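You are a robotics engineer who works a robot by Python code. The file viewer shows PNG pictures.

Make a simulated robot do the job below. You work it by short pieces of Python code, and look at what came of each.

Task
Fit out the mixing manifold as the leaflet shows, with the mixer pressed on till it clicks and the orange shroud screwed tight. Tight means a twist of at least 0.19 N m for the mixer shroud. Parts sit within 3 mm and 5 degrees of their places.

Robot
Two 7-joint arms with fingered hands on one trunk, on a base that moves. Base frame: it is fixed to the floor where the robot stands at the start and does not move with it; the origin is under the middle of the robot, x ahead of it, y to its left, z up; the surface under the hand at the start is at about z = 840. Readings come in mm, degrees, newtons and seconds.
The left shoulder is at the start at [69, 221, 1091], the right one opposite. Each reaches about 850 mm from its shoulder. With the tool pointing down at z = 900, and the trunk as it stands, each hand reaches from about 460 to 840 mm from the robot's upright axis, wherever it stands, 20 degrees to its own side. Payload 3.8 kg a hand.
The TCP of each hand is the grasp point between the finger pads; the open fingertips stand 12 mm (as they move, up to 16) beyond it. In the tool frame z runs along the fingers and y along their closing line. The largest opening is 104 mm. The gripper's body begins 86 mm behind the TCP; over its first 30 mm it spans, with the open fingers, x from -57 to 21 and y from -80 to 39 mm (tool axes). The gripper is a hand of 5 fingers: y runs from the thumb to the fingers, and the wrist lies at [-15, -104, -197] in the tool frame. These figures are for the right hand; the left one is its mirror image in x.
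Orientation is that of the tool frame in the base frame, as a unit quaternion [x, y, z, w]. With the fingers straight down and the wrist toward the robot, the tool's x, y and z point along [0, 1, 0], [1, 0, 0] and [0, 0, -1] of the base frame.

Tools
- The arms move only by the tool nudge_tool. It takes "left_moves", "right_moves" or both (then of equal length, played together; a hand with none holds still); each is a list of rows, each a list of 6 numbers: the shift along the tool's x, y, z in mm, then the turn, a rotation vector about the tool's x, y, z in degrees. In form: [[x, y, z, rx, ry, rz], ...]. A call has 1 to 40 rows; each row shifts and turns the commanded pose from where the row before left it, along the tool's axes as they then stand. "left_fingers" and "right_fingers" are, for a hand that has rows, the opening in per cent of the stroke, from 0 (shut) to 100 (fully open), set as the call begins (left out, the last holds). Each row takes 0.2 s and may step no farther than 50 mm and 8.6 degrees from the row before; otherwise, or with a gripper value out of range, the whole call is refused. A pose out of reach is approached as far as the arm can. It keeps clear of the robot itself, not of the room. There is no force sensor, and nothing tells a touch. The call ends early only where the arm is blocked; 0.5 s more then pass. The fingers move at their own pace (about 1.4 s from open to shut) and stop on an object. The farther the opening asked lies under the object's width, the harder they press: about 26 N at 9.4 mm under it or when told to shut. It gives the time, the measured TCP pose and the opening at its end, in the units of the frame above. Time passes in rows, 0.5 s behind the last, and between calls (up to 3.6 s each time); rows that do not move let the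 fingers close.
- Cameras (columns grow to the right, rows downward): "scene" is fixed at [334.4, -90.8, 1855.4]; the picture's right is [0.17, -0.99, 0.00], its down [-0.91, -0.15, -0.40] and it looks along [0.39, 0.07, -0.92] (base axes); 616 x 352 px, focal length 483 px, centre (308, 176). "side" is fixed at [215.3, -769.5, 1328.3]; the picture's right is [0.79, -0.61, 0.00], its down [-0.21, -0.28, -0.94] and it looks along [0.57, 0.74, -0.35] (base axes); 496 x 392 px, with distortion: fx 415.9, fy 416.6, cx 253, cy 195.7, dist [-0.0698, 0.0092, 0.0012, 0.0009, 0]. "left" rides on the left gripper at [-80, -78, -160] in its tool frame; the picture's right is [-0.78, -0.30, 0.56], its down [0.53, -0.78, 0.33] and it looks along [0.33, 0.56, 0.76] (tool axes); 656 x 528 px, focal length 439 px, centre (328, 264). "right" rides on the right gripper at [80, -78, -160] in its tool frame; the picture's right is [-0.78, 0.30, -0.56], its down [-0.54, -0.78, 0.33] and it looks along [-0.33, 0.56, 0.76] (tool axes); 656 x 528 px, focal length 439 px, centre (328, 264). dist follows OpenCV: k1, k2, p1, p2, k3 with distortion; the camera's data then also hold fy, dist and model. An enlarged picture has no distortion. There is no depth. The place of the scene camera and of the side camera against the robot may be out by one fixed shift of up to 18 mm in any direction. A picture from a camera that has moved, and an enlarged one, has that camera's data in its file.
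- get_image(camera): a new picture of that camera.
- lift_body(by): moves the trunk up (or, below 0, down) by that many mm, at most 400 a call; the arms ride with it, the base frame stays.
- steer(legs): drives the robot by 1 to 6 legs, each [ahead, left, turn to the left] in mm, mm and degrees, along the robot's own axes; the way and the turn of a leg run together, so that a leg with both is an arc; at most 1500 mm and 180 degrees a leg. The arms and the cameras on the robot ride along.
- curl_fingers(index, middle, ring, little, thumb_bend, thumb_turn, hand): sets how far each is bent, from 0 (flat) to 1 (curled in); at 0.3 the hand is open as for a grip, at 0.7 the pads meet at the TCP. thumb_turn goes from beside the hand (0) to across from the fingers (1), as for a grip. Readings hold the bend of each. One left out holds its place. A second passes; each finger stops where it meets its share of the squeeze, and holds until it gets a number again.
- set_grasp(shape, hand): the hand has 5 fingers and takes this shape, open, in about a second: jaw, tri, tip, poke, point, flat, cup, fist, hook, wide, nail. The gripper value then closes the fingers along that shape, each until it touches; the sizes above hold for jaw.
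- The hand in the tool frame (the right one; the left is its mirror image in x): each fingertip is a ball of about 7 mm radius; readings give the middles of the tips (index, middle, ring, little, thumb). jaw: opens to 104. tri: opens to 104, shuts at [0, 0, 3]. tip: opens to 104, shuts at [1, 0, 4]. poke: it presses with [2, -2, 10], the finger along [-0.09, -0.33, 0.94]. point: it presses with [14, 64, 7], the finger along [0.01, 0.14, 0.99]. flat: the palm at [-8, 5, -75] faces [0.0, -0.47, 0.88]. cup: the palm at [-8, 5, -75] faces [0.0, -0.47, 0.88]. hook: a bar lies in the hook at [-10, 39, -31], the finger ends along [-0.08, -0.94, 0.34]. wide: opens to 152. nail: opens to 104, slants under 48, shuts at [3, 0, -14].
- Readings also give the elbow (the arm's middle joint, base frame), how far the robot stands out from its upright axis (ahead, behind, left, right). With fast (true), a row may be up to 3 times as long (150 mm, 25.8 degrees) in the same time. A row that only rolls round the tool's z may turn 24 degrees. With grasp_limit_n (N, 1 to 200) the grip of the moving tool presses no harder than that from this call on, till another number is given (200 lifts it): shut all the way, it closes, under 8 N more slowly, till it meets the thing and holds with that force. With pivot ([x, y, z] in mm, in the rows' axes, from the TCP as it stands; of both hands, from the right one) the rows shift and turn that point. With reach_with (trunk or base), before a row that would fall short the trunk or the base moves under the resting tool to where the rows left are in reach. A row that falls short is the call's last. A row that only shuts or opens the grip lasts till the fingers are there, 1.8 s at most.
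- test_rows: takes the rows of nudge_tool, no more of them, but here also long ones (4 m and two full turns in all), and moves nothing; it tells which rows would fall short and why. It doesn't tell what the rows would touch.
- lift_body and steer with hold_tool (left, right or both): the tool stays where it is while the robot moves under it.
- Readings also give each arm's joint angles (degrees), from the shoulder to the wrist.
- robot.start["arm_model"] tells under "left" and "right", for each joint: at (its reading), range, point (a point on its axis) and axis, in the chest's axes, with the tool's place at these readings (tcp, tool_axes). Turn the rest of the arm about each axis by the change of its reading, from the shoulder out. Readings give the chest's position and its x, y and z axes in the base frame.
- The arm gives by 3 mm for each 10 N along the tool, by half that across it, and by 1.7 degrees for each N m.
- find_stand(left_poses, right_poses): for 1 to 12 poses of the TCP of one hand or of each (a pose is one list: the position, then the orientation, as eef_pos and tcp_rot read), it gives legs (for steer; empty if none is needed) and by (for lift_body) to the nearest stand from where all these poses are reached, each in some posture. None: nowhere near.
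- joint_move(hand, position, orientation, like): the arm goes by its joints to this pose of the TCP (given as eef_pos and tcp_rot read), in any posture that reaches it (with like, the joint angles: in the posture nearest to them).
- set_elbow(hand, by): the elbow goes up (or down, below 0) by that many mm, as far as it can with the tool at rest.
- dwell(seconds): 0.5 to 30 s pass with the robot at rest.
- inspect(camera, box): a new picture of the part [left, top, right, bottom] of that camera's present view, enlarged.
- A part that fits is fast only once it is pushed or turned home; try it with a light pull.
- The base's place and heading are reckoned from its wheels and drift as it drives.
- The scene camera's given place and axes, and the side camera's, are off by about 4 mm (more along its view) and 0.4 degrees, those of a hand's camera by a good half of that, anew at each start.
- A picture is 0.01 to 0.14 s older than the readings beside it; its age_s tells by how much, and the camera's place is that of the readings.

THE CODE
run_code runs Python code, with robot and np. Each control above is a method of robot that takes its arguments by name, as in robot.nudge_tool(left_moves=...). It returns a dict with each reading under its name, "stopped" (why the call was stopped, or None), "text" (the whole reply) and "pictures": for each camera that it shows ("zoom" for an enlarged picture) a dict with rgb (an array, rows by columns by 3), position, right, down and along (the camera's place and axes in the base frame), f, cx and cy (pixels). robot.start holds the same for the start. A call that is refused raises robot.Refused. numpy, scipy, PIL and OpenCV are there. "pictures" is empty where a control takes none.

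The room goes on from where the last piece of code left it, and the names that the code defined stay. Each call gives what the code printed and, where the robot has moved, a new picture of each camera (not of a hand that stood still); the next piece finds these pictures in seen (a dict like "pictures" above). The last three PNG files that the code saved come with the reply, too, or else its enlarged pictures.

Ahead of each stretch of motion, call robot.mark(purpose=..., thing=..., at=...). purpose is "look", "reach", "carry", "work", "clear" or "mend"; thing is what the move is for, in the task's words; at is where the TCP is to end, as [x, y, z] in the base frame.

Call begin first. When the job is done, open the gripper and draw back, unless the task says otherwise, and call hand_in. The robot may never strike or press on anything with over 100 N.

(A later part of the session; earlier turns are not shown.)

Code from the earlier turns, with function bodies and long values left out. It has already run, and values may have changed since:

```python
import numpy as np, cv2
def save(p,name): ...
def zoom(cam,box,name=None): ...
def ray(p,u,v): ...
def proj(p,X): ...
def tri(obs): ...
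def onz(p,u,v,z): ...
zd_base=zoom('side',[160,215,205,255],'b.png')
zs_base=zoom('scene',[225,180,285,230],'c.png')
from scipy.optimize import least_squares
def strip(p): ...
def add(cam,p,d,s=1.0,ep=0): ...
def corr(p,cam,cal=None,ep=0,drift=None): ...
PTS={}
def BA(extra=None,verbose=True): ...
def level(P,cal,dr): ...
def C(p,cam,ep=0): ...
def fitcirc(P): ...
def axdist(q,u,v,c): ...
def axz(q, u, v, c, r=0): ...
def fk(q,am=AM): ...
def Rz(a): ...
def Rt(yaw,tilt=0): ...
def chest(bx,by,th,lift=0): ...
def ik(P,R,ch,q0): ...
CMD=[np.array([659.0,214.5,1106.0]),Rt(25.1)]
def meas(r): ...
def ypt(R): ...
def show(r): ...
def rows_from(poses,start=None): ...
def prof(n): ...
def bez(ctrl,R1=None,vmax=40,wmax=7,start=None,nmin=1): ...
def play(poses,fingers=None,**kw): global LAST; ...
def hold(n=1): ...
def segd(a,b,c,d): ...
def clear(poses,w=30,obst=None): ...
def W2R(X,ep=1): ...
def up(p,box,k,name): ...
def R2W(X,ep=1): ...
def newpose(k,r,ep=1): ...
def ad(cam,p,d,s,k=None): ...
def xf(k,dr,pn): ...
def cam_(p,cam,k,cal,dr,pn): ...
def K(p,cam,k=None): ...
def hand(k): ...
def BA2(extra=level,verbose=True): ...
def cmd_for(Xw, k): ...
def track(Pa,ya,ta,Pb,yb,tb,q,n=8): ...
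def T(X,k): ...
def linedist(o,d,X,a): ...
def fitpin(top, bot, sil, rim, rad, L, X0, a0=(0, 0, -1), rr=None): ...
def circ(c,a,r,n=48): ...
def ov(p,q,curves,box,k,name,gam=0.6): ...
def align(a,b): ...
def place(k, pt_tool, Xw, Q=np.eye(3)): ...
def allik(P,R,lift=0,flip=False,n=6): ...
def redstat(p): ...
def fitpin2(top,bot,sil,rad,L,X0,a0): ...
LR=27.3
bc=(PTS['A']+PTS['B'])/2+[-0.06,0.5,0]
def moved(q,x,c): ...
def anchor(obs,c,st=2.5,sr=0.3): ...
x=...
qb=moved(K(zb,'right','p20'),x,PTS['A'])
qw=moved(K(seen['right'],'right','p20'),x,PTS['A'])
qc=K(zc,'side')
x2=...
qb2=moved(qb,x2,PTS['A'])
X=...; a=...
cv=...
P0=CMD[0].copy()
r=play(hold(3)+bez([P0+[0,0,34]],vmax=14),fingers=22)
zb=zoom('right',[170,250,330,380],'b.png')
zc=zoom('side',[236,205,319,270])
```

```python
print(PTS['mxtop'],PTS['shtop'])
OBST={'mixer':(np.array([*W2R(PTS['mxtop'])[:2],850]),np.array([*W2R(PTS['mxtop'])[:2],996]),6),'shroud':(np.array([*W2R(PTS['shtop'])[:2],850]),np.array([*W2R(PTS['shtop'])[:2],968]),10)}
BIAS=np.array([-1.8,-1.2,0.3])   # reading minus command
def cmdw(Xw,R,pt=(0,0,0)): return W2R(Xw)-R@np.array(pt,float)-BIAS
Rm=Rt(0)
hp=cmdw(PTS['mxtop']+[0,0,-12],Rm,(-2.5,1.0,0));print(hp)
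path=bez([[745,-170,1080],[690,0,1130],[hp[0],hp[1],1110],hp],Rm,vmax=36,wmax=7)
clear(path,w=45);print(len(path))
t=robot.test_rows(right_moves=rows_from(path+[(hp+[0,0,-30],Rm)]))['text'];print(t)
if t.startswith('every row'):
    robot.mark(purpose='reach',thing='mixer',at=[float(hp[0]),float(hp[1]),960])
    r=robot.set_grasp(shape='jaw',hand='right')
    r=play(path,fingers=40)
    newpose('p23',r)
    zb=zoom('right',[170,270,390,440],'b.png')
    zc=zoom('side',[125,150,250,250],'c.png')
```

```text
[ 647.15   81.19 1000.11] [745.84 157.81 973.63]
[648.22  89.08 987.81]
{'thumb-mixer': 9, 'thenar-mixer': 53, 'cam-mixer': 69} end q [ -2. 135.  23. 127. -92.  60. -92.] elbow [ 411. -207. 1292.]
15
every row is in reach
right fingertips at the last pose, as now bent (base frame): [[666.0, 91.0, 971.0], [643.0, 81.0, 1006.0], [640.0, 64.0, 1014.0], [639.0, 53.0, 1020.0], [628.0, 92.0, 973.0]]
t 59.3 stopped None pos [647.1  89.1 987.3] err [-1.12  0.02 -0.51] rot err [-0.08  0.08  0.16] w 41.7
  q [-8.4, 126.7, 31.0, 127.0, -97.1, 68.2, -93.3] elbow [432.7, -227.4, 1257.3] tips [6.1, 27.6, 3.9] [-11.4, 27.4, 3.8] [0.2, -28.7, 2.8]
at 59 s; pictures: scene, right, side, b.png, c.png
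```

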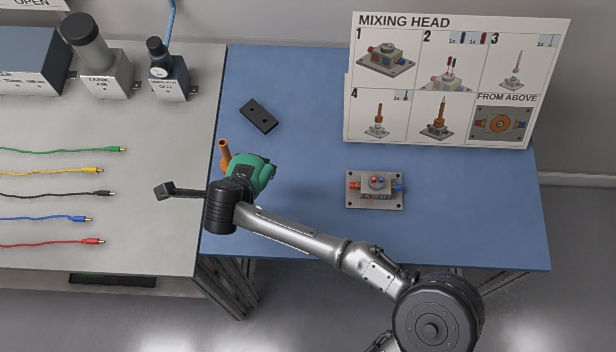

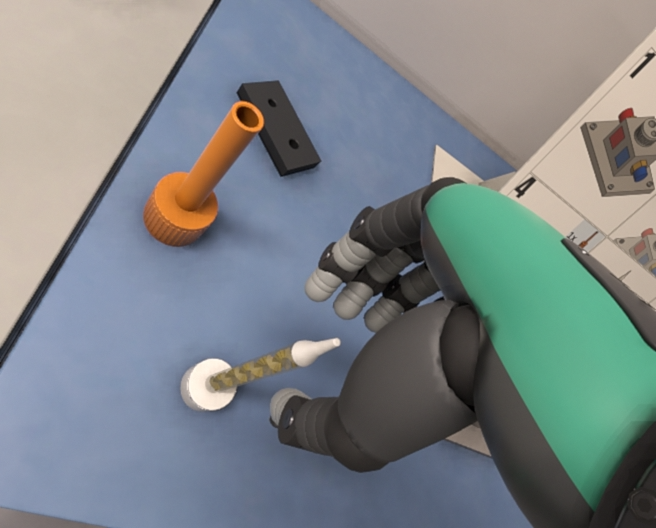

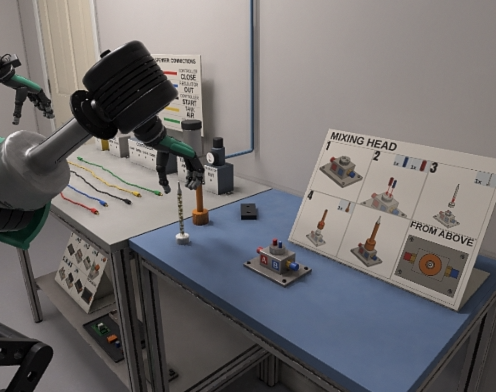

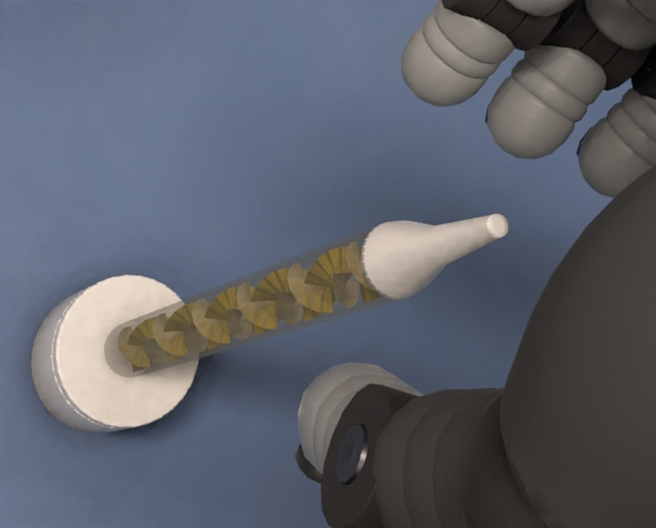

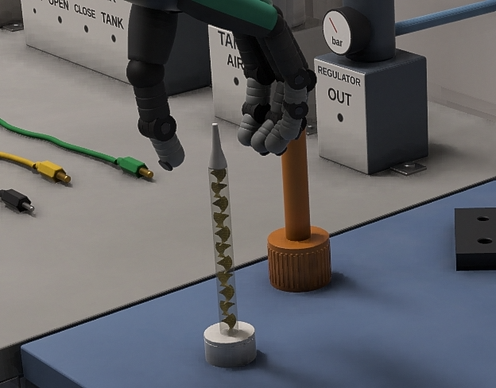

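```python
ad('right',zb,dict(mxtop=(497,225),mxbase=(127.5,351.5)),2,'p23');ad('side',zd_base,dict(mxbase=(247.5,201)),1.5);ad('scene',zs_base,dict(mxbase=(310,232)),1.5)
ad('right',seen['right'],dict(shtop=(247,116),H1=(284,174.5),H2=(320.5,160.5),H3=(277.5,81),H4=(243,83)),1.0,'p23')
ad('right',zb,{(6.1,27.6,3.9):(445,62),(-11.4,27.4,3.8):(530,115)},5,'p23')
ad('side',zc,{(0.2,-28.7,2.8):(172,156)},2,'p23')
BA2()
print(PTS['mxtop'],PTS['mxbase'],T(PTS['mxtop'],'p23'),T(PTS['mxbase'],'p23'))
```

```text
rms 0.7206141287361596 [('H1', 'scene', None, array([-2.2,  1. ])), ('pNL', 'right', 'p0', array([ 2.3, -2.4])), ((0.3, 22.2, 3.3), 'right', 'p3', array([ 2.2, -1.1])), ((-10.1, 18.4, 4.5), 'right', 'p6', array([0.7, 3.6])), ((9.4, 18.8, 3.9), 'side', 'p6', array([-2.1, -0. ])), ((5.6, 15.7, 4.1), 'right', 'p7', array([0.4, 1.8])), ('H1', 'right', 'p9', array([ 2.1, -0.6])), ((3.1, 17.0, -14.5), 'right', 'p14', array([ 0.9, -2.9])), ('H1', 'right', 'p23', array([ 2.7, -4.5])), ('H4', 'right', 'p23', array([-2.2,  0.5])), ((6.1, 27.6, 3.9), 'right', 'p23', array([-1.8, -0.3])), ((-11.4, 27.4, 3.8), 'right', 'p23', array([-1.9,  0.3]))]
{'scene': array([ 0.08,  1.02,  1.93,  0.03, -0.34, -0.06]), 'side': array([ 0.39, -0.55,  0.53, -0.05, -0.17,  0.26]), 'left': array([-1.33,  0.02, -1.28,  0.04,  0.1 ,  0.05]), 'right': array([ 2.75,  2.08,  2.57, -0.32,  0.12,  0.05]), 'shift': array([ -1.06,  -1.81, -11.74])}
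{0: array([0., 0., 0.]), 1: array([-0.03, -2.43, -0.17])} {'p0': array([-0.01, -0.11, -0.21, -0.05, -0.01, -0.01]), 'p1': array([-0.34, -0.32, -0.08, -0.02,  0.07, -0.05]), 'p2': array([-0.37, -0.42,  0.17, -0.03, -0.  , -0.01]), 'p3': array([-0.39, -0.1 ,  0.94, -0.02,  0.03,  0.03]), 'p4': array([ 0., -0., -0., -0.,  0.,  0.]), 'p5': array([-0.21,  0.16,  0.17,  0.03, -0.03, -0.03]), 'p6': array([ 0.1 , -0.  ,  0.27,  0.02,  0.01, -0.05]), 'p7': array([-0.1 , -0.27, -0.25,  0.02, -0.01, -0.09]), 'p8': array([-0.,  0., -0., -0.,  0., -0.]), 'p9': array([ 0.37,  1.37, -0.45, -0.01,  0.03,  0.12]), 'p10': array([-0.91,  0.2 , -0.25, -0.01,  0.04,  0.04]), 'p11': array([-0.,  0., -0., -0., -0.,  0.]), 'p12': array([-0.,  0.,  0., -0.,  0.,  0.]), 'p13': array([ 0.49,  0.74, -0.46, -0.01,  0.02, -0.06]), 'p14': array([ 0.71, -0.08,  0.21,  0.  , -0.  , -0.03]), 'p15': array([-0., -0.,  0.,  0., -0., -0.]), 'p16': array([-0.,  0.,  0., -0., -0.,  0.]), 'p17': array([ 0.09, -1.41,  0.06,  0.  , -0.  ,  0.01]), 'p18': array([-0., -0., -0.,  0.,  0., -0.]), 'p19': array([ 0., -0.,  0., -0.,  0.,  0.]), 'p20': array([ 0., -0., -0.,  0., -0., -0.]), 'p21': array([-0., -0., -0.,  0., -0.,  0.]), 'p22': array([-0., -0.,  0., -0.,  0.,  0.]), 'p23': array([ 0.51,  0.14, -0.17,  0.01, -0.09,  0.04])}
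[ 647.2    81.38 1000.21] [646.89  81.12 857.87] [ -3.8   -0.32 -13.07] [ -3.87  -0.63 129.27]
at 59 s; pictures: none, as the robot has not moved
```

```python
d=T(PTS['mxtop'],'p23')-np.array([-2.6,0.9,-38])
tgt=CMD[0]+CMD[1]@d
r=play(bez([tgt+[0,0,12],tgt],vmax=10),fingers=22)
r=play(hold(1),fingers=0,grasp_limit_n=7)
print(r['right_fingertips'],r['right_bend'])
newpose('p24',r)
zb=zoom('right',[170,270,390,440],'b.png')
zc=zoom('side',[125,150,250,250],'c.png')
```

```text
t 60.7 stopped None pos [645.5  87.9 961.8] err [-1.5   0.02 -1.08] rot err [-0.08  0.08  0.16] w 23.7
  q [-10.5, 126.7, 29.0, 128.8, -101.3, 66.1, -89.8] elbow [437.8, -223.6, 1254.1] tips [6.9, 18.4, 4.9] [-11.1, 19.7, 4.7] [0.3, -18.9, 3.2]
t 62.1 stopped None pos [645.5  87.8 961.9] err [-1.5  -0.08 -0.98] rot err [-0.08  0.08  0.16] w 5.5
  q [-10.5, 126.7, 29.0, 128.8, -101.2, 66.2, -89.8] elbow [435.7, -223.0, 1254.2] tips [5.5, 9.7, 4.2] [-10.9, 9.4, 4.0] [-0.1, -9.6, 1.4]
[[5.5, 9.7, 4.2], [-10.9, 9.4, 4.0], [-27.8, 3.9, -0.5], [-43.1, 4.9, -11.9], [-0.1, -9.6, 1.4]] [0.68, 0.69, 0.71, 0.71, 0.67, 1.0]
at 62 s; pictures: scene, right, side, b.png, c.png
```

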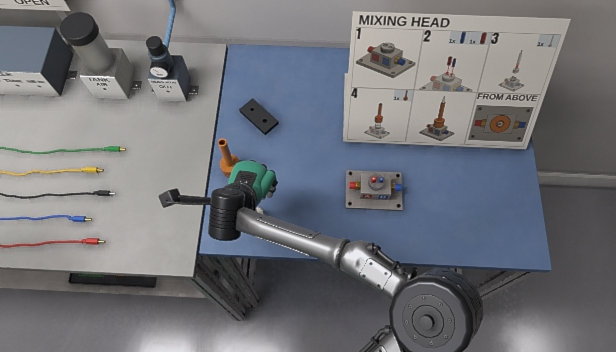

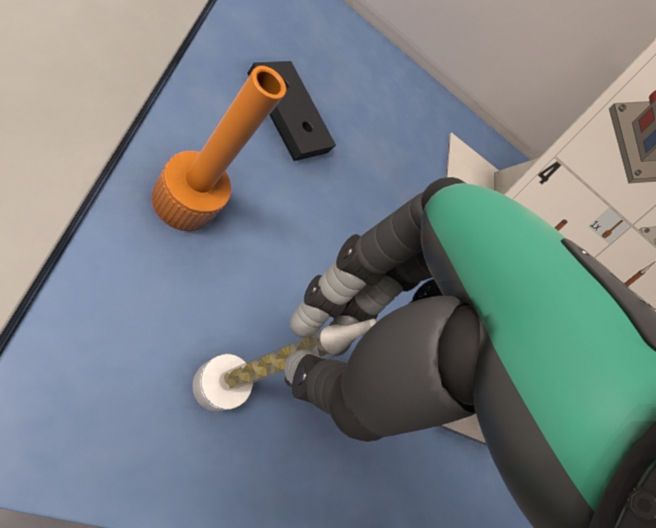

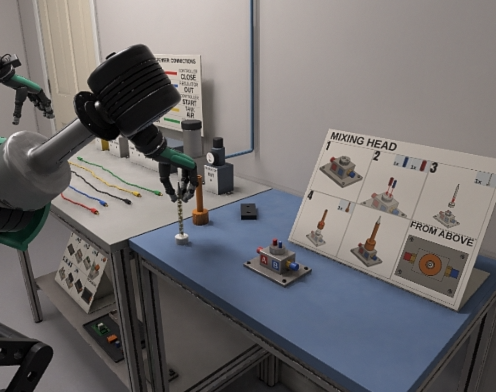

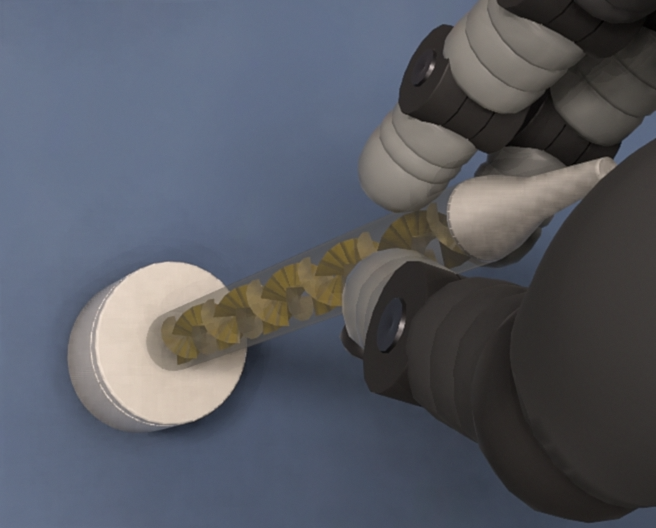

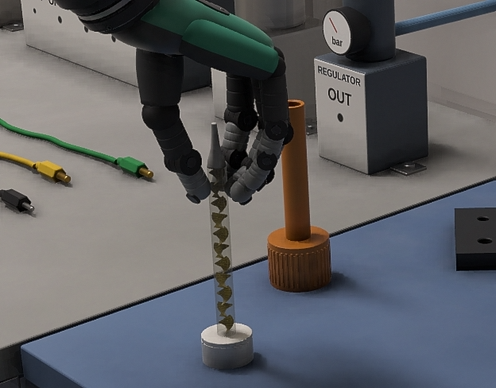

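```python
bc=(PTS['A']+PTS['B'])/2+[-0.06,0.5,0];print(bc)
hp=cmdw(bc+[0,0,24],Rm,(-2.6,0,122));print(hp)
robot.mark(purpose='carry',thing='mixer',at=[float(hp[0]),float(hp[1]),float(hp[2]-24)])
P0=CMD[0].copy()
path=bez([P0+[0,0,90],[690,-10,1090],[hp[0]-5,hp[1]+10,1095],hp],vmax=30)
t=robot.test_rows(right_moves=rows_from(path+[(hp+[0,0,-30],Rm)]))['text'];print(t)
r=play(path)
print(r['right_fingertips'],r['right_bend'])
newpose('p25',r)
zb=zoom('right',[150,290,390,440],'b.png')
zc=zoom('side',[215,155,335,275],'c.png')
zd=zoom('side',[236,205,319,270]);up(zd,(170,100,330,310),4,'a.png')
```

```text
[ 748.03 -164.6   897.96]
[ 750.68 -156.42 1043.66]
every row is in reach
right fingertips at the last pose, as now bent (base frame): [[758.0, -151.0, 1009.0], [758.0, -168.0, 1009.0], [752.0, -185.0, 1013.0], [754.0, -200.0, 1025.0], [739.0, -157.0, 1011.0]]
t 65.3 stopped None pos [ 748.9 -157.2 1042.4] err [-1.78 -0.78 -1.26] rot err [-0.08  0.08  0.16] w 4.8
  q [19.6, 80.8, 24.7, 103.4, -113.0, 92.2, -150.5] elbow [403.8, -307.0, 1057.9] tips [5.6, 8.7, 4.2] [-11.1, 8.0, 4.8] [-0.1, -9.6, 1.4]
[[5.6, 8.7, 4.2], [-11.1, 8.0, 4.8], [-27.8, 3.9, -0.5], [-43.1, 4.9, -11.9], [-0.1, -9.6, 1.4]] [0.7, 0.69, 0.71, 0.71, 0.67, 1.0]
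at 65 s; pictures: scene, right, side, b.png, c.png, a.png
```

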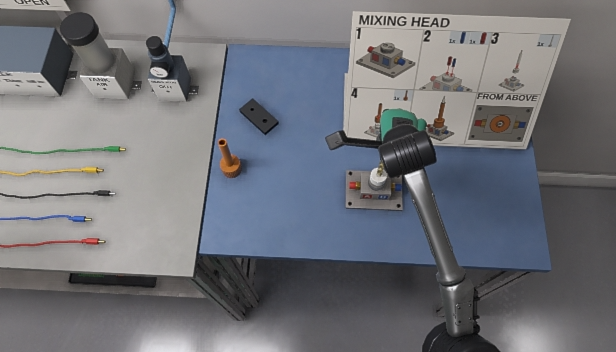

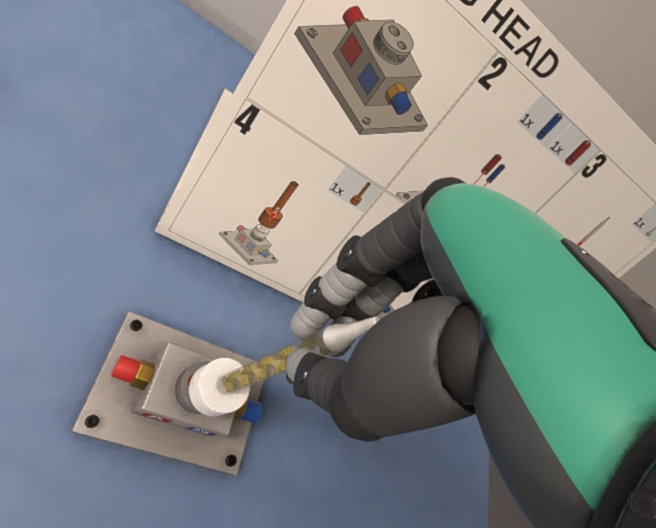

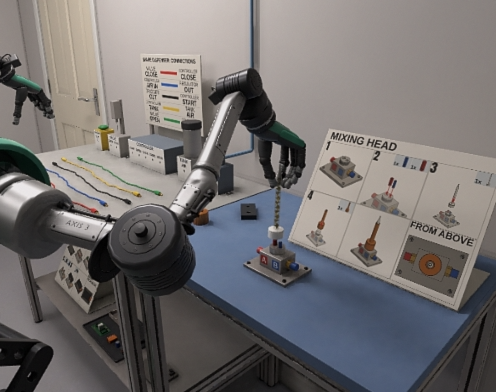

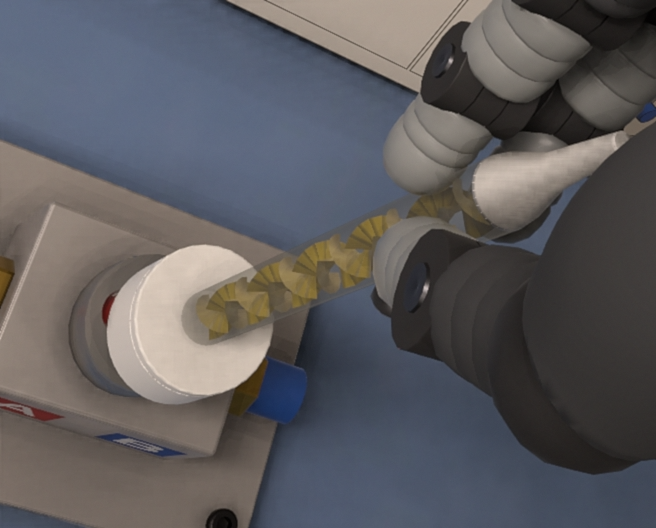

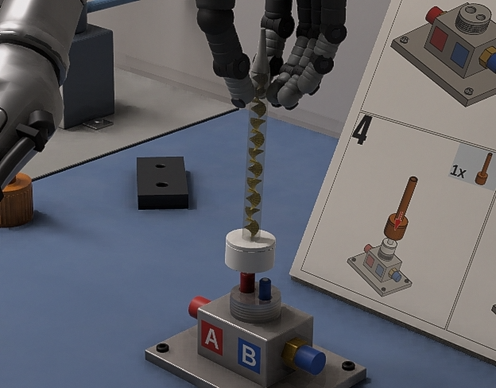

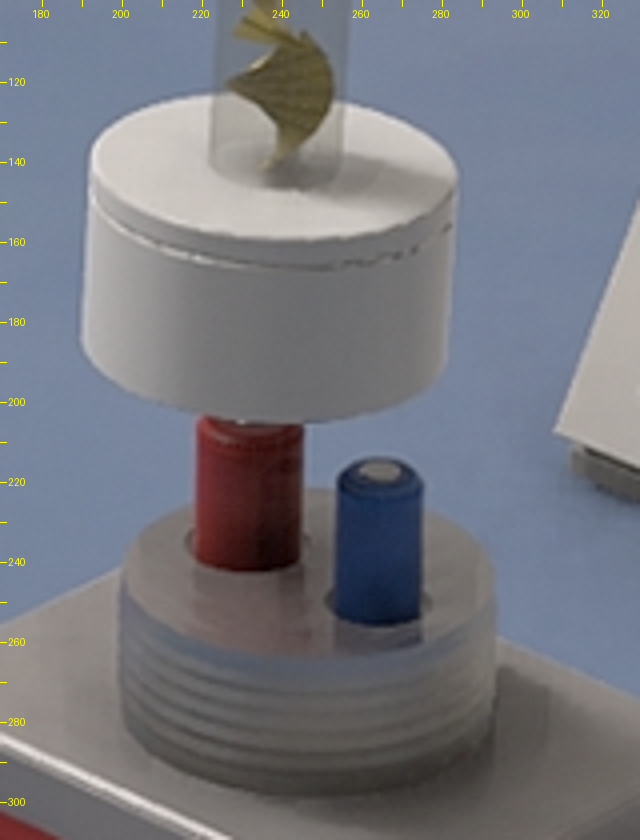

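```python
zs=zoom('scene',[345,155,415,200],'a.png')
zt2=zoom('side',[240,150,323,215]);up(zt2,(170,40,310,240),3,'c.png')
zm=zoom('right',[150,340,270,436],'b.png')
zk=zoom('right',[60,300,280,490])
q=K(zk,'right','p25')
print({n:proj(q,PTS[n]) for n in ['bFL','bNL','bNR','pFL','pNL','pNR']})
save(zk,'d.png')
```

```text
{'bFL': array([231.12,  69.32]), 'bNL': array([107.8 , 336.63]), 'bNR': array([496.58, 445.66]), 'pFL': array([212.45,  31.37]), 'pNL': array([ 52.76, 365.96]), 'pNR': array([511.71, 485.69])}
at 65 s; pictures: c.png, b.png, d.png
```

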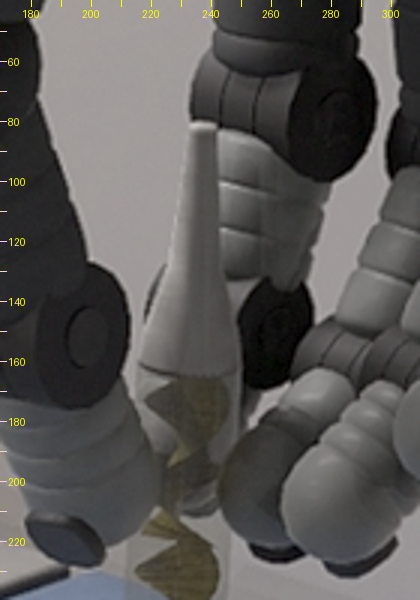

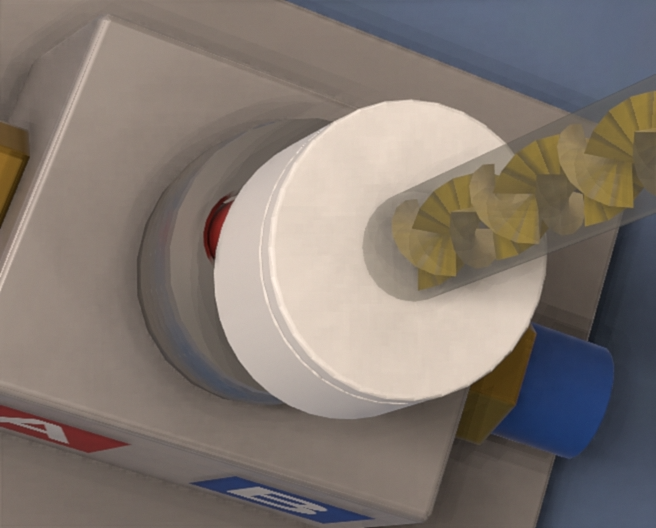

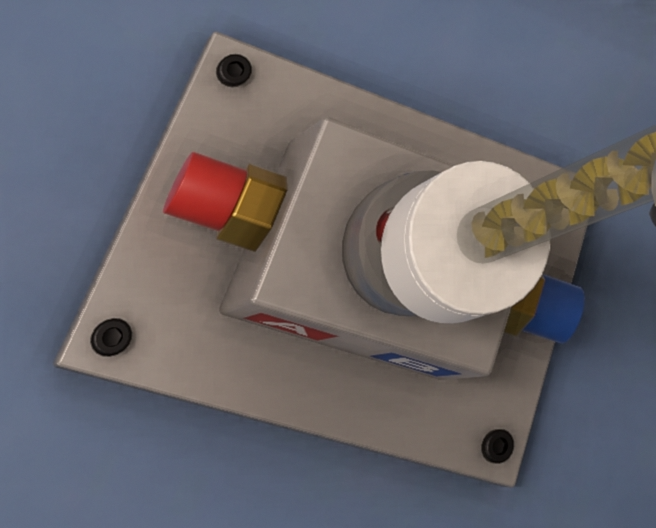

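View /workdir/runs/start0/a.png

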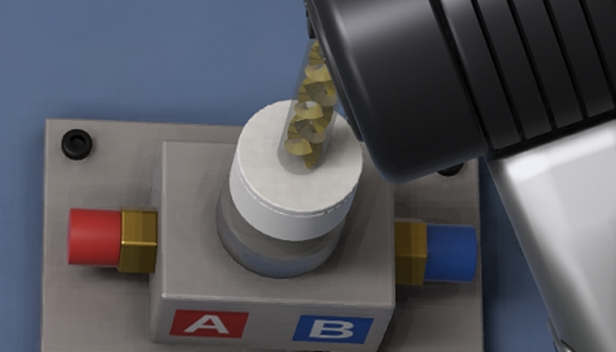

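```python
qk=K(zk,'right','p25')
x=anchor([(qk,PTS[n],u,v,1.2) for n,(u,v) in dict(bFL=(235,69.5),bNL=(112,336.5),bNR=(498.5,445.5),pFL=(215,32),pNL=(56,365.5),pNR=(515,486)).items()],bc,st=1.2,sr=0.12)
qm=moved(K(zm,'right','p25'),x,bc);qb=moved(K(zb,'right','p25'),x,bc);qd=K(zd,'side');qt=K(zt2,'side');qs=K(zs,'scene')
def fitaxis(pts,X0,a0=(0,0,1)):
    # pts: (cam,u,v,sigma,h): the point at height h up the axis from the lower end
    def un(x):
        a=np.array([x[3],x[4],1.]);return x[:3],a/np.linalg.norm(a)
    def f(x):
        X,a=un(x);return np.concatenate([(proj(q,X+h*a)-[u,v])/s for q,u,v,s,h in pts])
    s=least_squares(f,np.r_[X0,0,0]);print('res',s.fun.round(1));return un(s.x)
HM=18.1
X,a=fitaxis([(qm,408,249.5,2,HM),(qd,238.3,141,1,HM),(qd,235.7,185.5,1.2,0),(qs,300,154,1.5,HM),(qt,237.3,81.3,1,160.4),(qt,232.7,163,2,132.6),(qb,617,140,5,160.4)],bc+[0,0,24])
print('rim-bc',X-bc,'axis',a)
cv=[(circ(X,a,16.4,80),(0,255,0)),(circ(X+HM*a,a,16.4,80),(255,0,0)),(circ(bc,[0,0,1],16.7,80),(255,0,255)),(circ(X+132.6*a,a,6),(255,0,0)),(circ(X+160.4*a,a,1.7),(255,0,0))]
ov(zb,qb,cv,(40,100,656,440),2,'a.png');ov(zd,qd,cv,(170,100,330,310),4,'b.png')
```

```text
anchor [-0.3   0.72 -0.06  0.01 -0.    0.02] res [-0.6  0.1 -0.5  0.   0.6  0.1  0.5 -0.3  0.4  0.3 -0.5 -0.3]
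res [ 2.  -1.4 -1.3  0.2 -1.3  1.8 -1.   1.1 -0.6  0.6 -0.4 -1.1  1.8 -0.7]
rim-bc [-5.88  0.91 23.48] axis [0.06 0.   1.  ]
at 65 s; pictures: a.png, b.png
```

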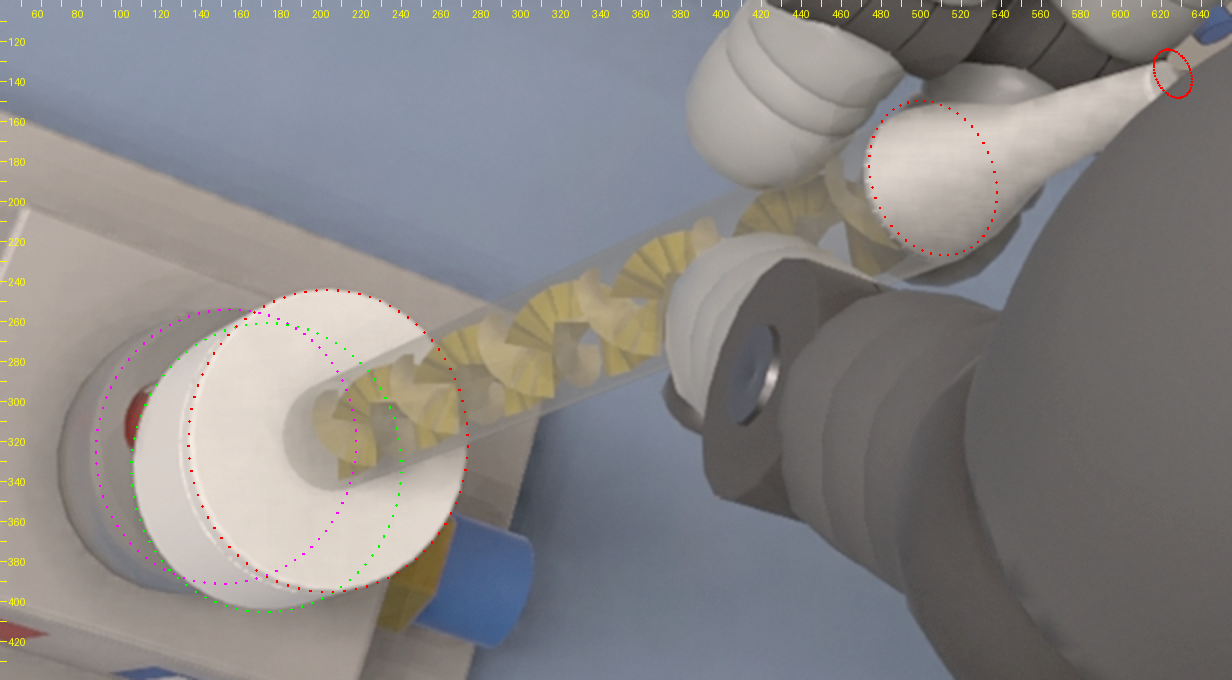

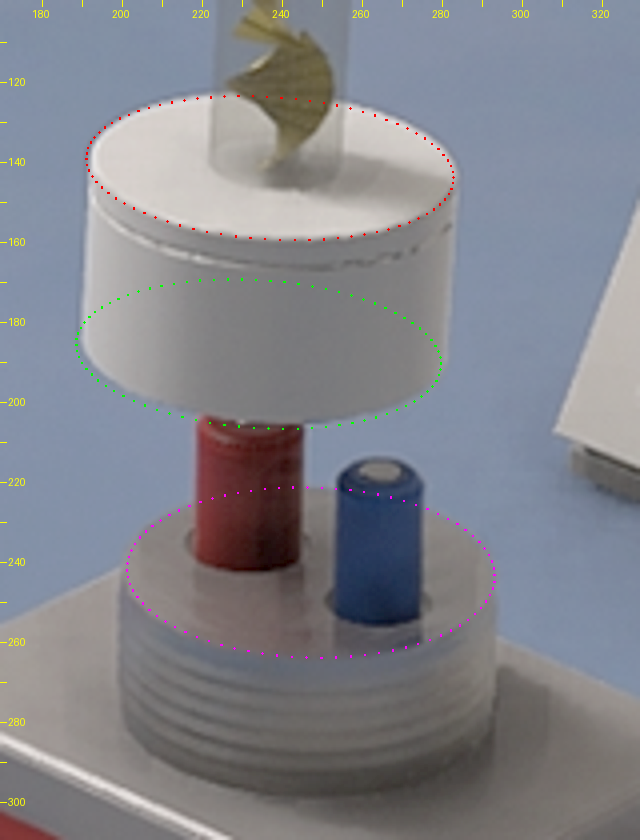

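```python
bc=bc+[-0.15,0.2,0]
Ph,Rh=hand('p25');mb=Rh.T@(X-Ph);ma=Rh.T@a
hp,hR=place('p25',mb,bc+[0.2,-0.2,15.5],align(a,[0,0,1.]))
r=play(bez([hp+[0,0,4],hp],hR,vmax=4,wmax=1.5,nmin=4))
print(r['right_fingertips'],r['right_bend'])
newpose('p26',r)
zb=zoom('right',[150,290,390,440]);zm=zoom('right',[150,340,270,436],'b.png');zk=zoom('right',[60,300,280,490],'c.png')
zt2=zoom('side',[240,150,323,215]);zs=zoom('scene',[345,155,415,200])
zd=zoom('side',[236,205,319,270]);up(zd,(170,100,330,310),4,'a.png')
q=K(zk,'right','p26');print({n:proj(q,PTS[n]) for n in ['bFL','bNL','bNR','pFL','pNL','pNR']})
```

```text
t 66.3 stopped None pos [ 747.6 -159.  1036.4] err [-1.94 -1.2   0.57] rot err [-0.39  0.27  0.15] w 4.8
  q [17.4, 74.4, 29.7, 107.2, -119.1, 93.3, -152.0] elbow [405.5, -309.0, 1028.1] tips [5.6, 8.7, 4.2] [-11.1, 8.0, 4.8] [-0.1, -9.6, 1.4]
[[5.6, 8.7, 4.2], [-11.1, 8.0, 4.8], [-27.8, 3.9, -0.5], [-43.1, 4.9, -11.9], [-0.1, -9.6, 1.4]] [0.7, 0.69, 0.71, 0.71, 0.67, 1.0]
{'bFL': array([213.42,  90.05]), 'bNL': array([ 85.57, 368.09]), 'bNR': array([491.75, 478.05]), 'pFL': array([193.74,  51.65]), 'pNL': array([ 27.29, 400.  ]), 'pNR': array([507.84, 520.24])}
at 66 s; pictures: scene, right, side, b.png, c.png, a.png
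```

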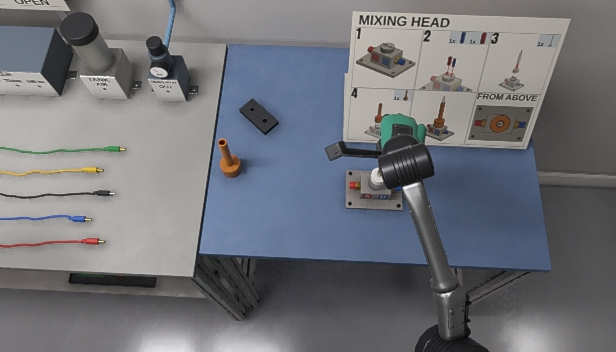

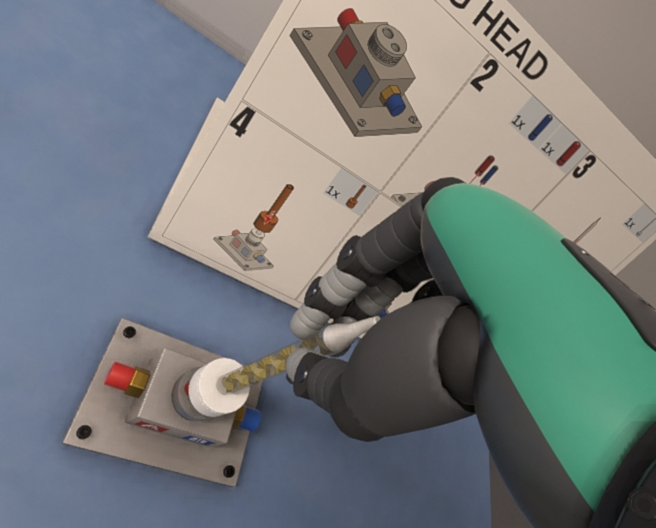

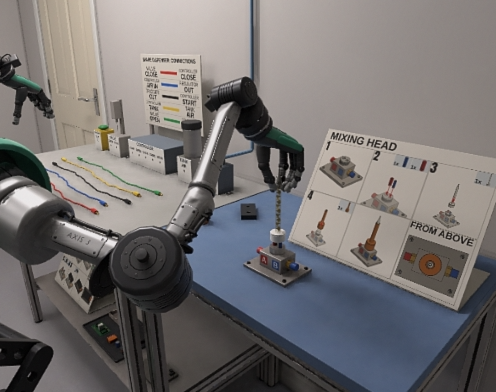

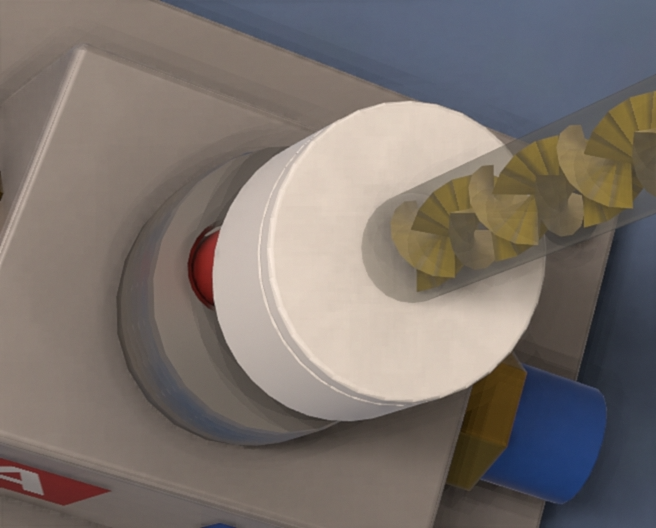

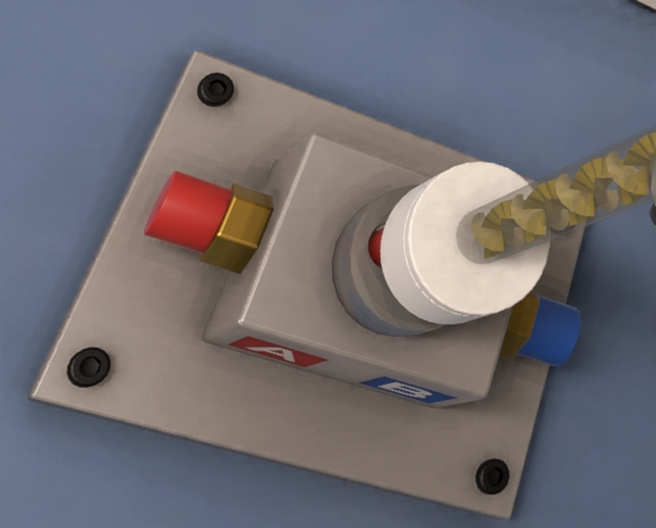

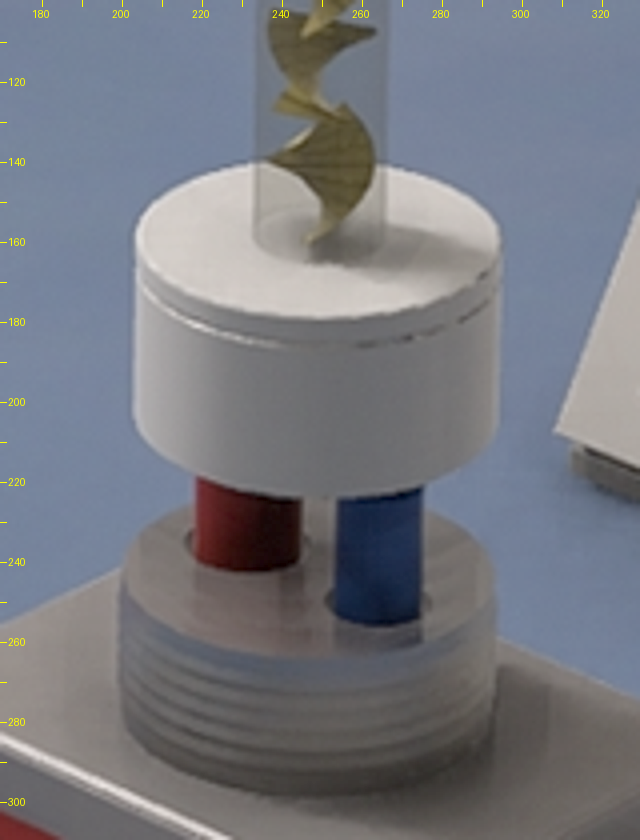

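```python
qk=K(zk,'right','p26')
x=anchor([(qk,PTS[n],u,v,1.2) for n,(u,v) in dict(bFL=(216,88.5),bNL=(89.5,366.5),bNR=(493,476),pFL=(195,51),pNL=(30,398.5),pNR=(511,518)).items()],bc,st=1.2,sr=0.12)
qm=moved(K(zm,'right','p26'),x,bc);qb=moved(K(zb,'right','p26'),x,bc);qd=K(zd,'side');qt=K(zt2,'side')
up(zt2,(170,40,310,240),3,'c.png')
X,a=fitaxis([(qm,407,251,2,HM),(qd,249.2,159.5,1,HM),(qd,248.6,204.3,1.2,0),(qb,622,138,5,160.4)],bc+[0,0,15])
print('rim-bc',X-bc,'axis',a, 'tip in side',proj(qt,X+160.4*a),'boss centre in side',proj(qd,bc))
cv=[(circ(X,a,16.3,80),(0,255,0)),(circ(X+HM*a,a,16.3,80),(255,0,0)),(circ(bc,[0,0,1],16.9,80),(255,0,255)),(circ(bc-[0,0,13],[0,0,1],16.9,80),(255,0,255)),(circ(PTS['A'],[0,0,1],6),(0,255,255))]
ov(zm,qm,cv,(90,70,580,470),2,'a.png');ov(zd,qd,cv,(170,100,330,310),4,'b.png')
```

```text
anchor [-0.59  0.34 -0.02  0.01 -0.   -0.06] res [-0.3  0.3 -0.8 -0.   0.8  0.1  0.7 -0.3  0.4 -0.1 -0.8  0.2]
res [ 1.4 -0.9 -1.5  0.4 -1.1  0.9 -0.3  0.2]
rim-bc [-1.01 -1.21 15.71] axis [-0.    0.01  1.  ] tip in side [228.16 106.67] boss centre in side [246.51 242.18]
at 66 s; pictures: c.png, a.png, b.png
```

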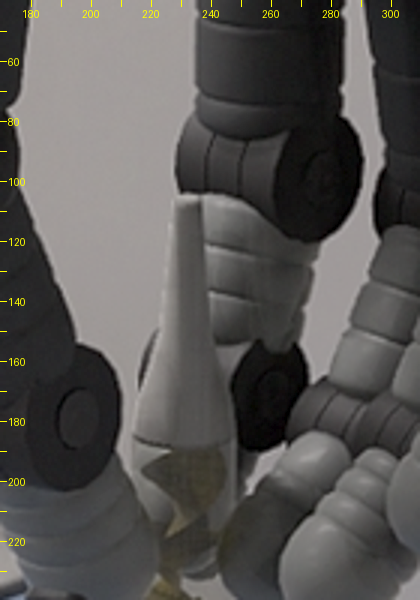

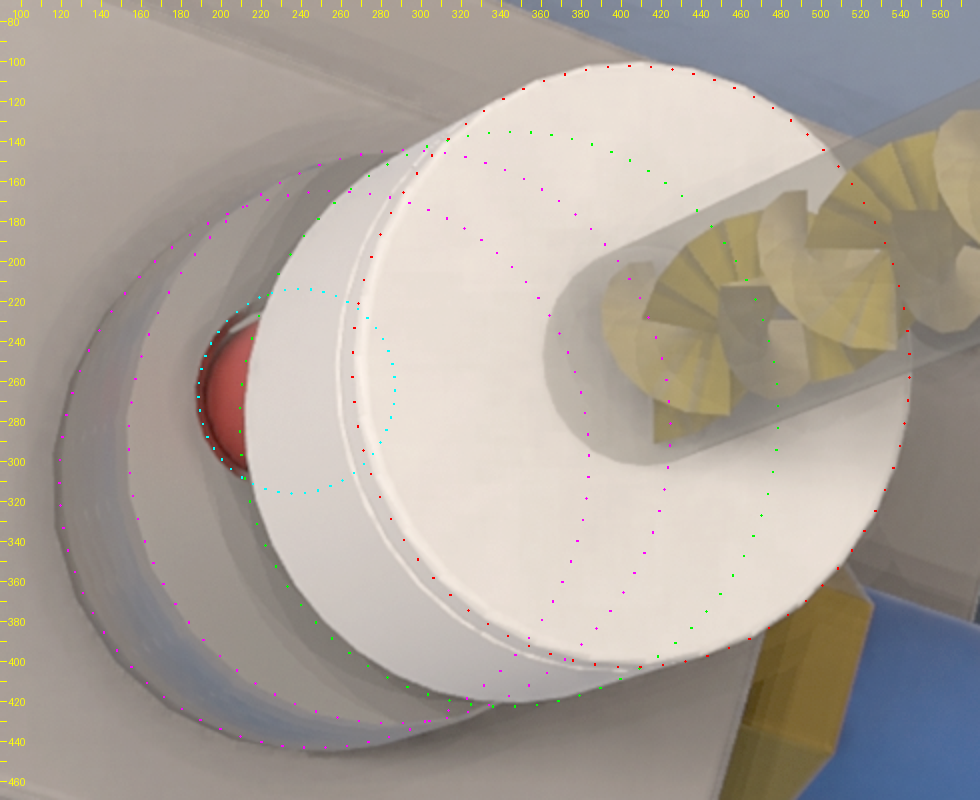

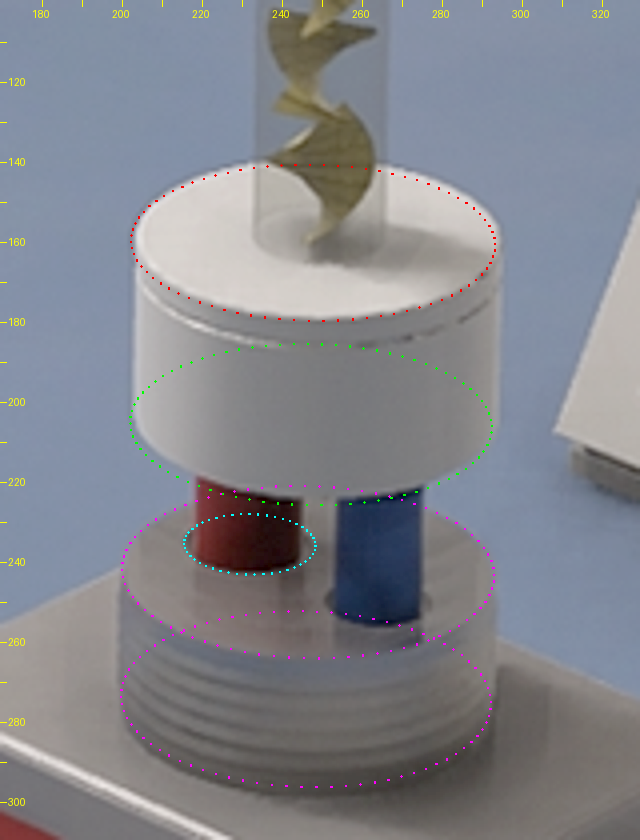

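```python
P0=CMD[0].copy();s=np.array([0.7,1.35,0])
r=play([(P0+s*f+[0,0,-z],CMD[1]) for f,z in ((.6,.3),(1,1.2),(1,3),(1,5.5),(1,8.5),(1,11.5),(1,13.5))])
print(r['right_fingertips'],r['right_bend'])
newpose('p27',r)
zb=zoom('right',[150,290,390,440],'b.png')
zt2=zoom('side',[240,150,323,215]);up(zt2,(170,70,310,270),3,'c.png')
zd=zoom('side',[236,205,319,270]);up(zd,(170,100,330,310),4,'a.png')
```

```text
t 68.0 stopped None pos [ 748.1 -156.3 1022.8] err [-2.14  0.15  0.47] rot err [-0.39  0.27  0.15] w 4.8
  q [15.9, 72.3, 30.2, 108.4, -120.9, 92.8, -152.0] elbow [401.5, -302.3, 1018.5] tips [5.6, 8.7, 4.2] [-11.1, 8.0, 4.8] [-0.1, -9.6, 1.4]
[[5.6, 8.7, 4.2], [-11.1, 8.0, 4.8], [-27.8, 3.9, -0.5], [-43.1, 4.9, -11.9], [-0.1, -9.6, 1.4]] [0.7, 0.69, 0.71, 0.71, 0.67, 1.0]
at 68 s; pictures: scene, right, side, b.png, c.png, a.png
```

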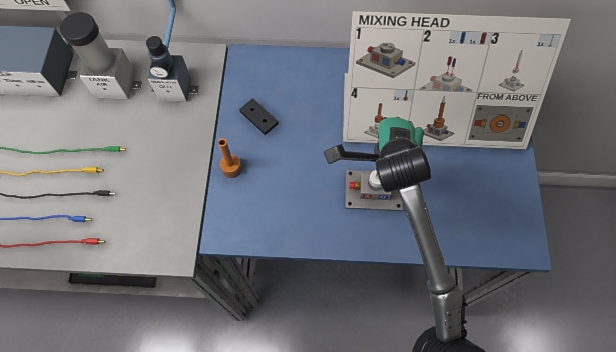

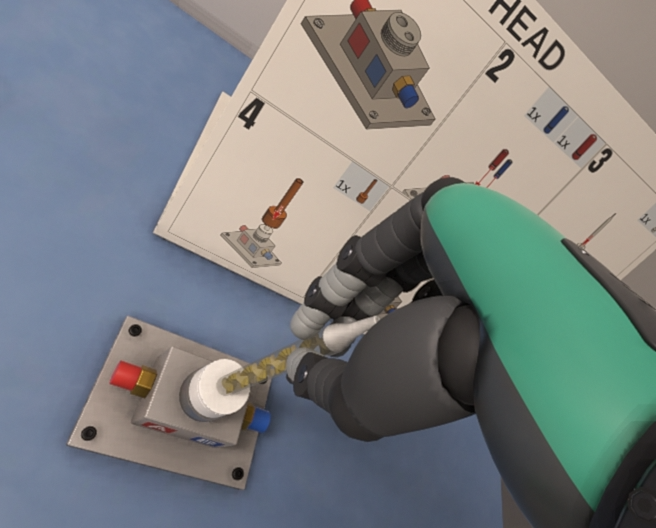

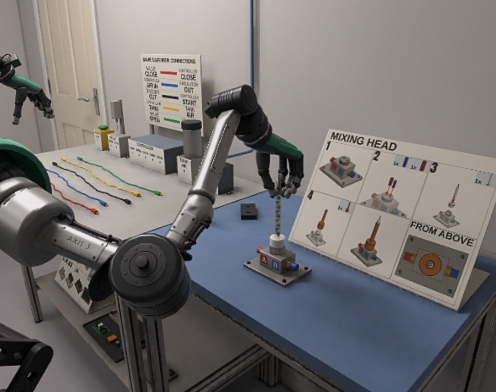

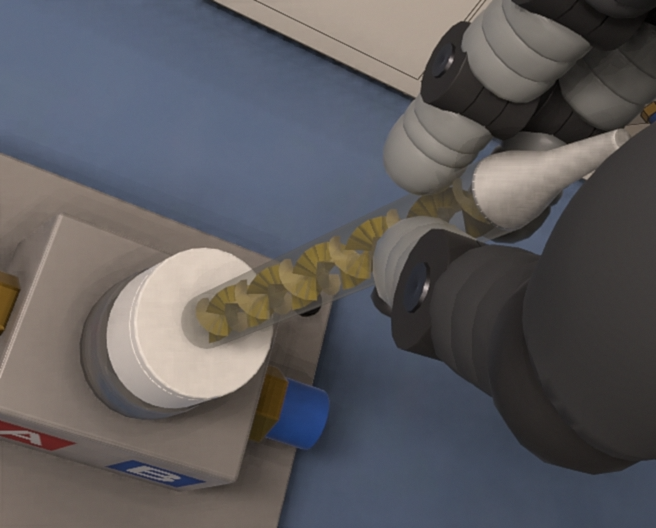

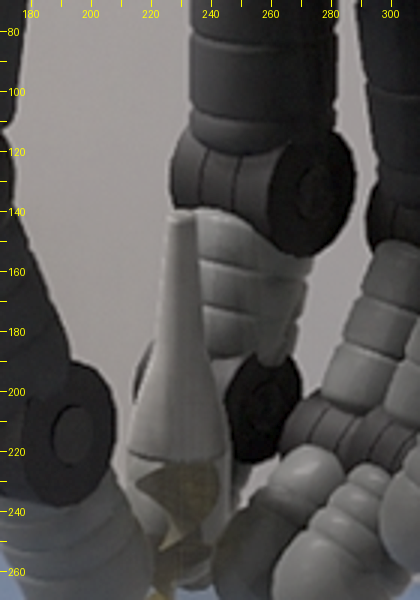

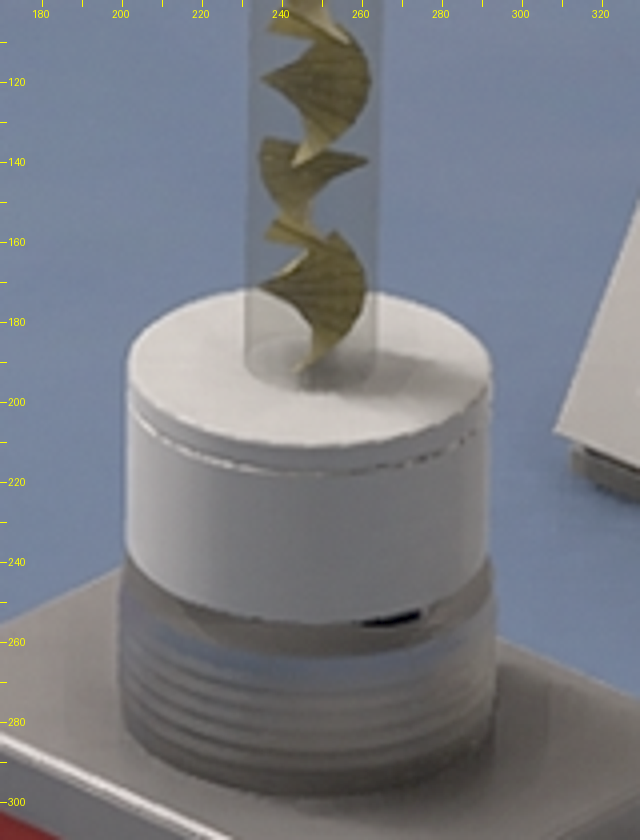

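```python
robot.mark(purpose='work',thing='mixer',at=[750,-156,1015])
P0=CMD[0].copy()
r=play(hold(2)+[(P0+[0,0,-z],CMD[1]) for z in (1.2,2.5,3.8,5.0,6.0)],fingers=0,grasp_limit_n=14)
print(r['right_fingertips'],r['right_bend'])
newpose('p28',r)
zb=zoom('right',[150,290,390,440],'b.png')
zt2=zoom('side',[240,150,323,215]);up(zt2,(170,70,310,270),3,'c.png')
zd=zoom('side',[236,205,319,270]);up(zd,(170,100,330,310),4,'a.png')
```

```text
t 69.8 stopped None pos [ 748.6 -156.5 1019.5] err [-1.64 -0.05  3.17] rot err [-0.3   0.02 -0.01] w 4.0
  q [15.4, 71.7, 30.6, 108.6, -121.5, 92.6, -152.2] elbow [403.5, -301.1, 1015.3] tips [5.4, 6.6, 4.5] [-11.1, 8.0, 4.8] [1.7, -8.8, 2.1]
[[5.4, 6.6, 4.5], [-11.1, 8.0, 4.8], [-27.8, 3.9, -0.5], [-43.1, 4.9, -11.9], [1.7, -8.8, 2.1]] [0.7, 0.7, 0.71, 0.71, 0.68, 1.0]
at 70 s; pictures: scene, side, b.png, c.png, a.png
```

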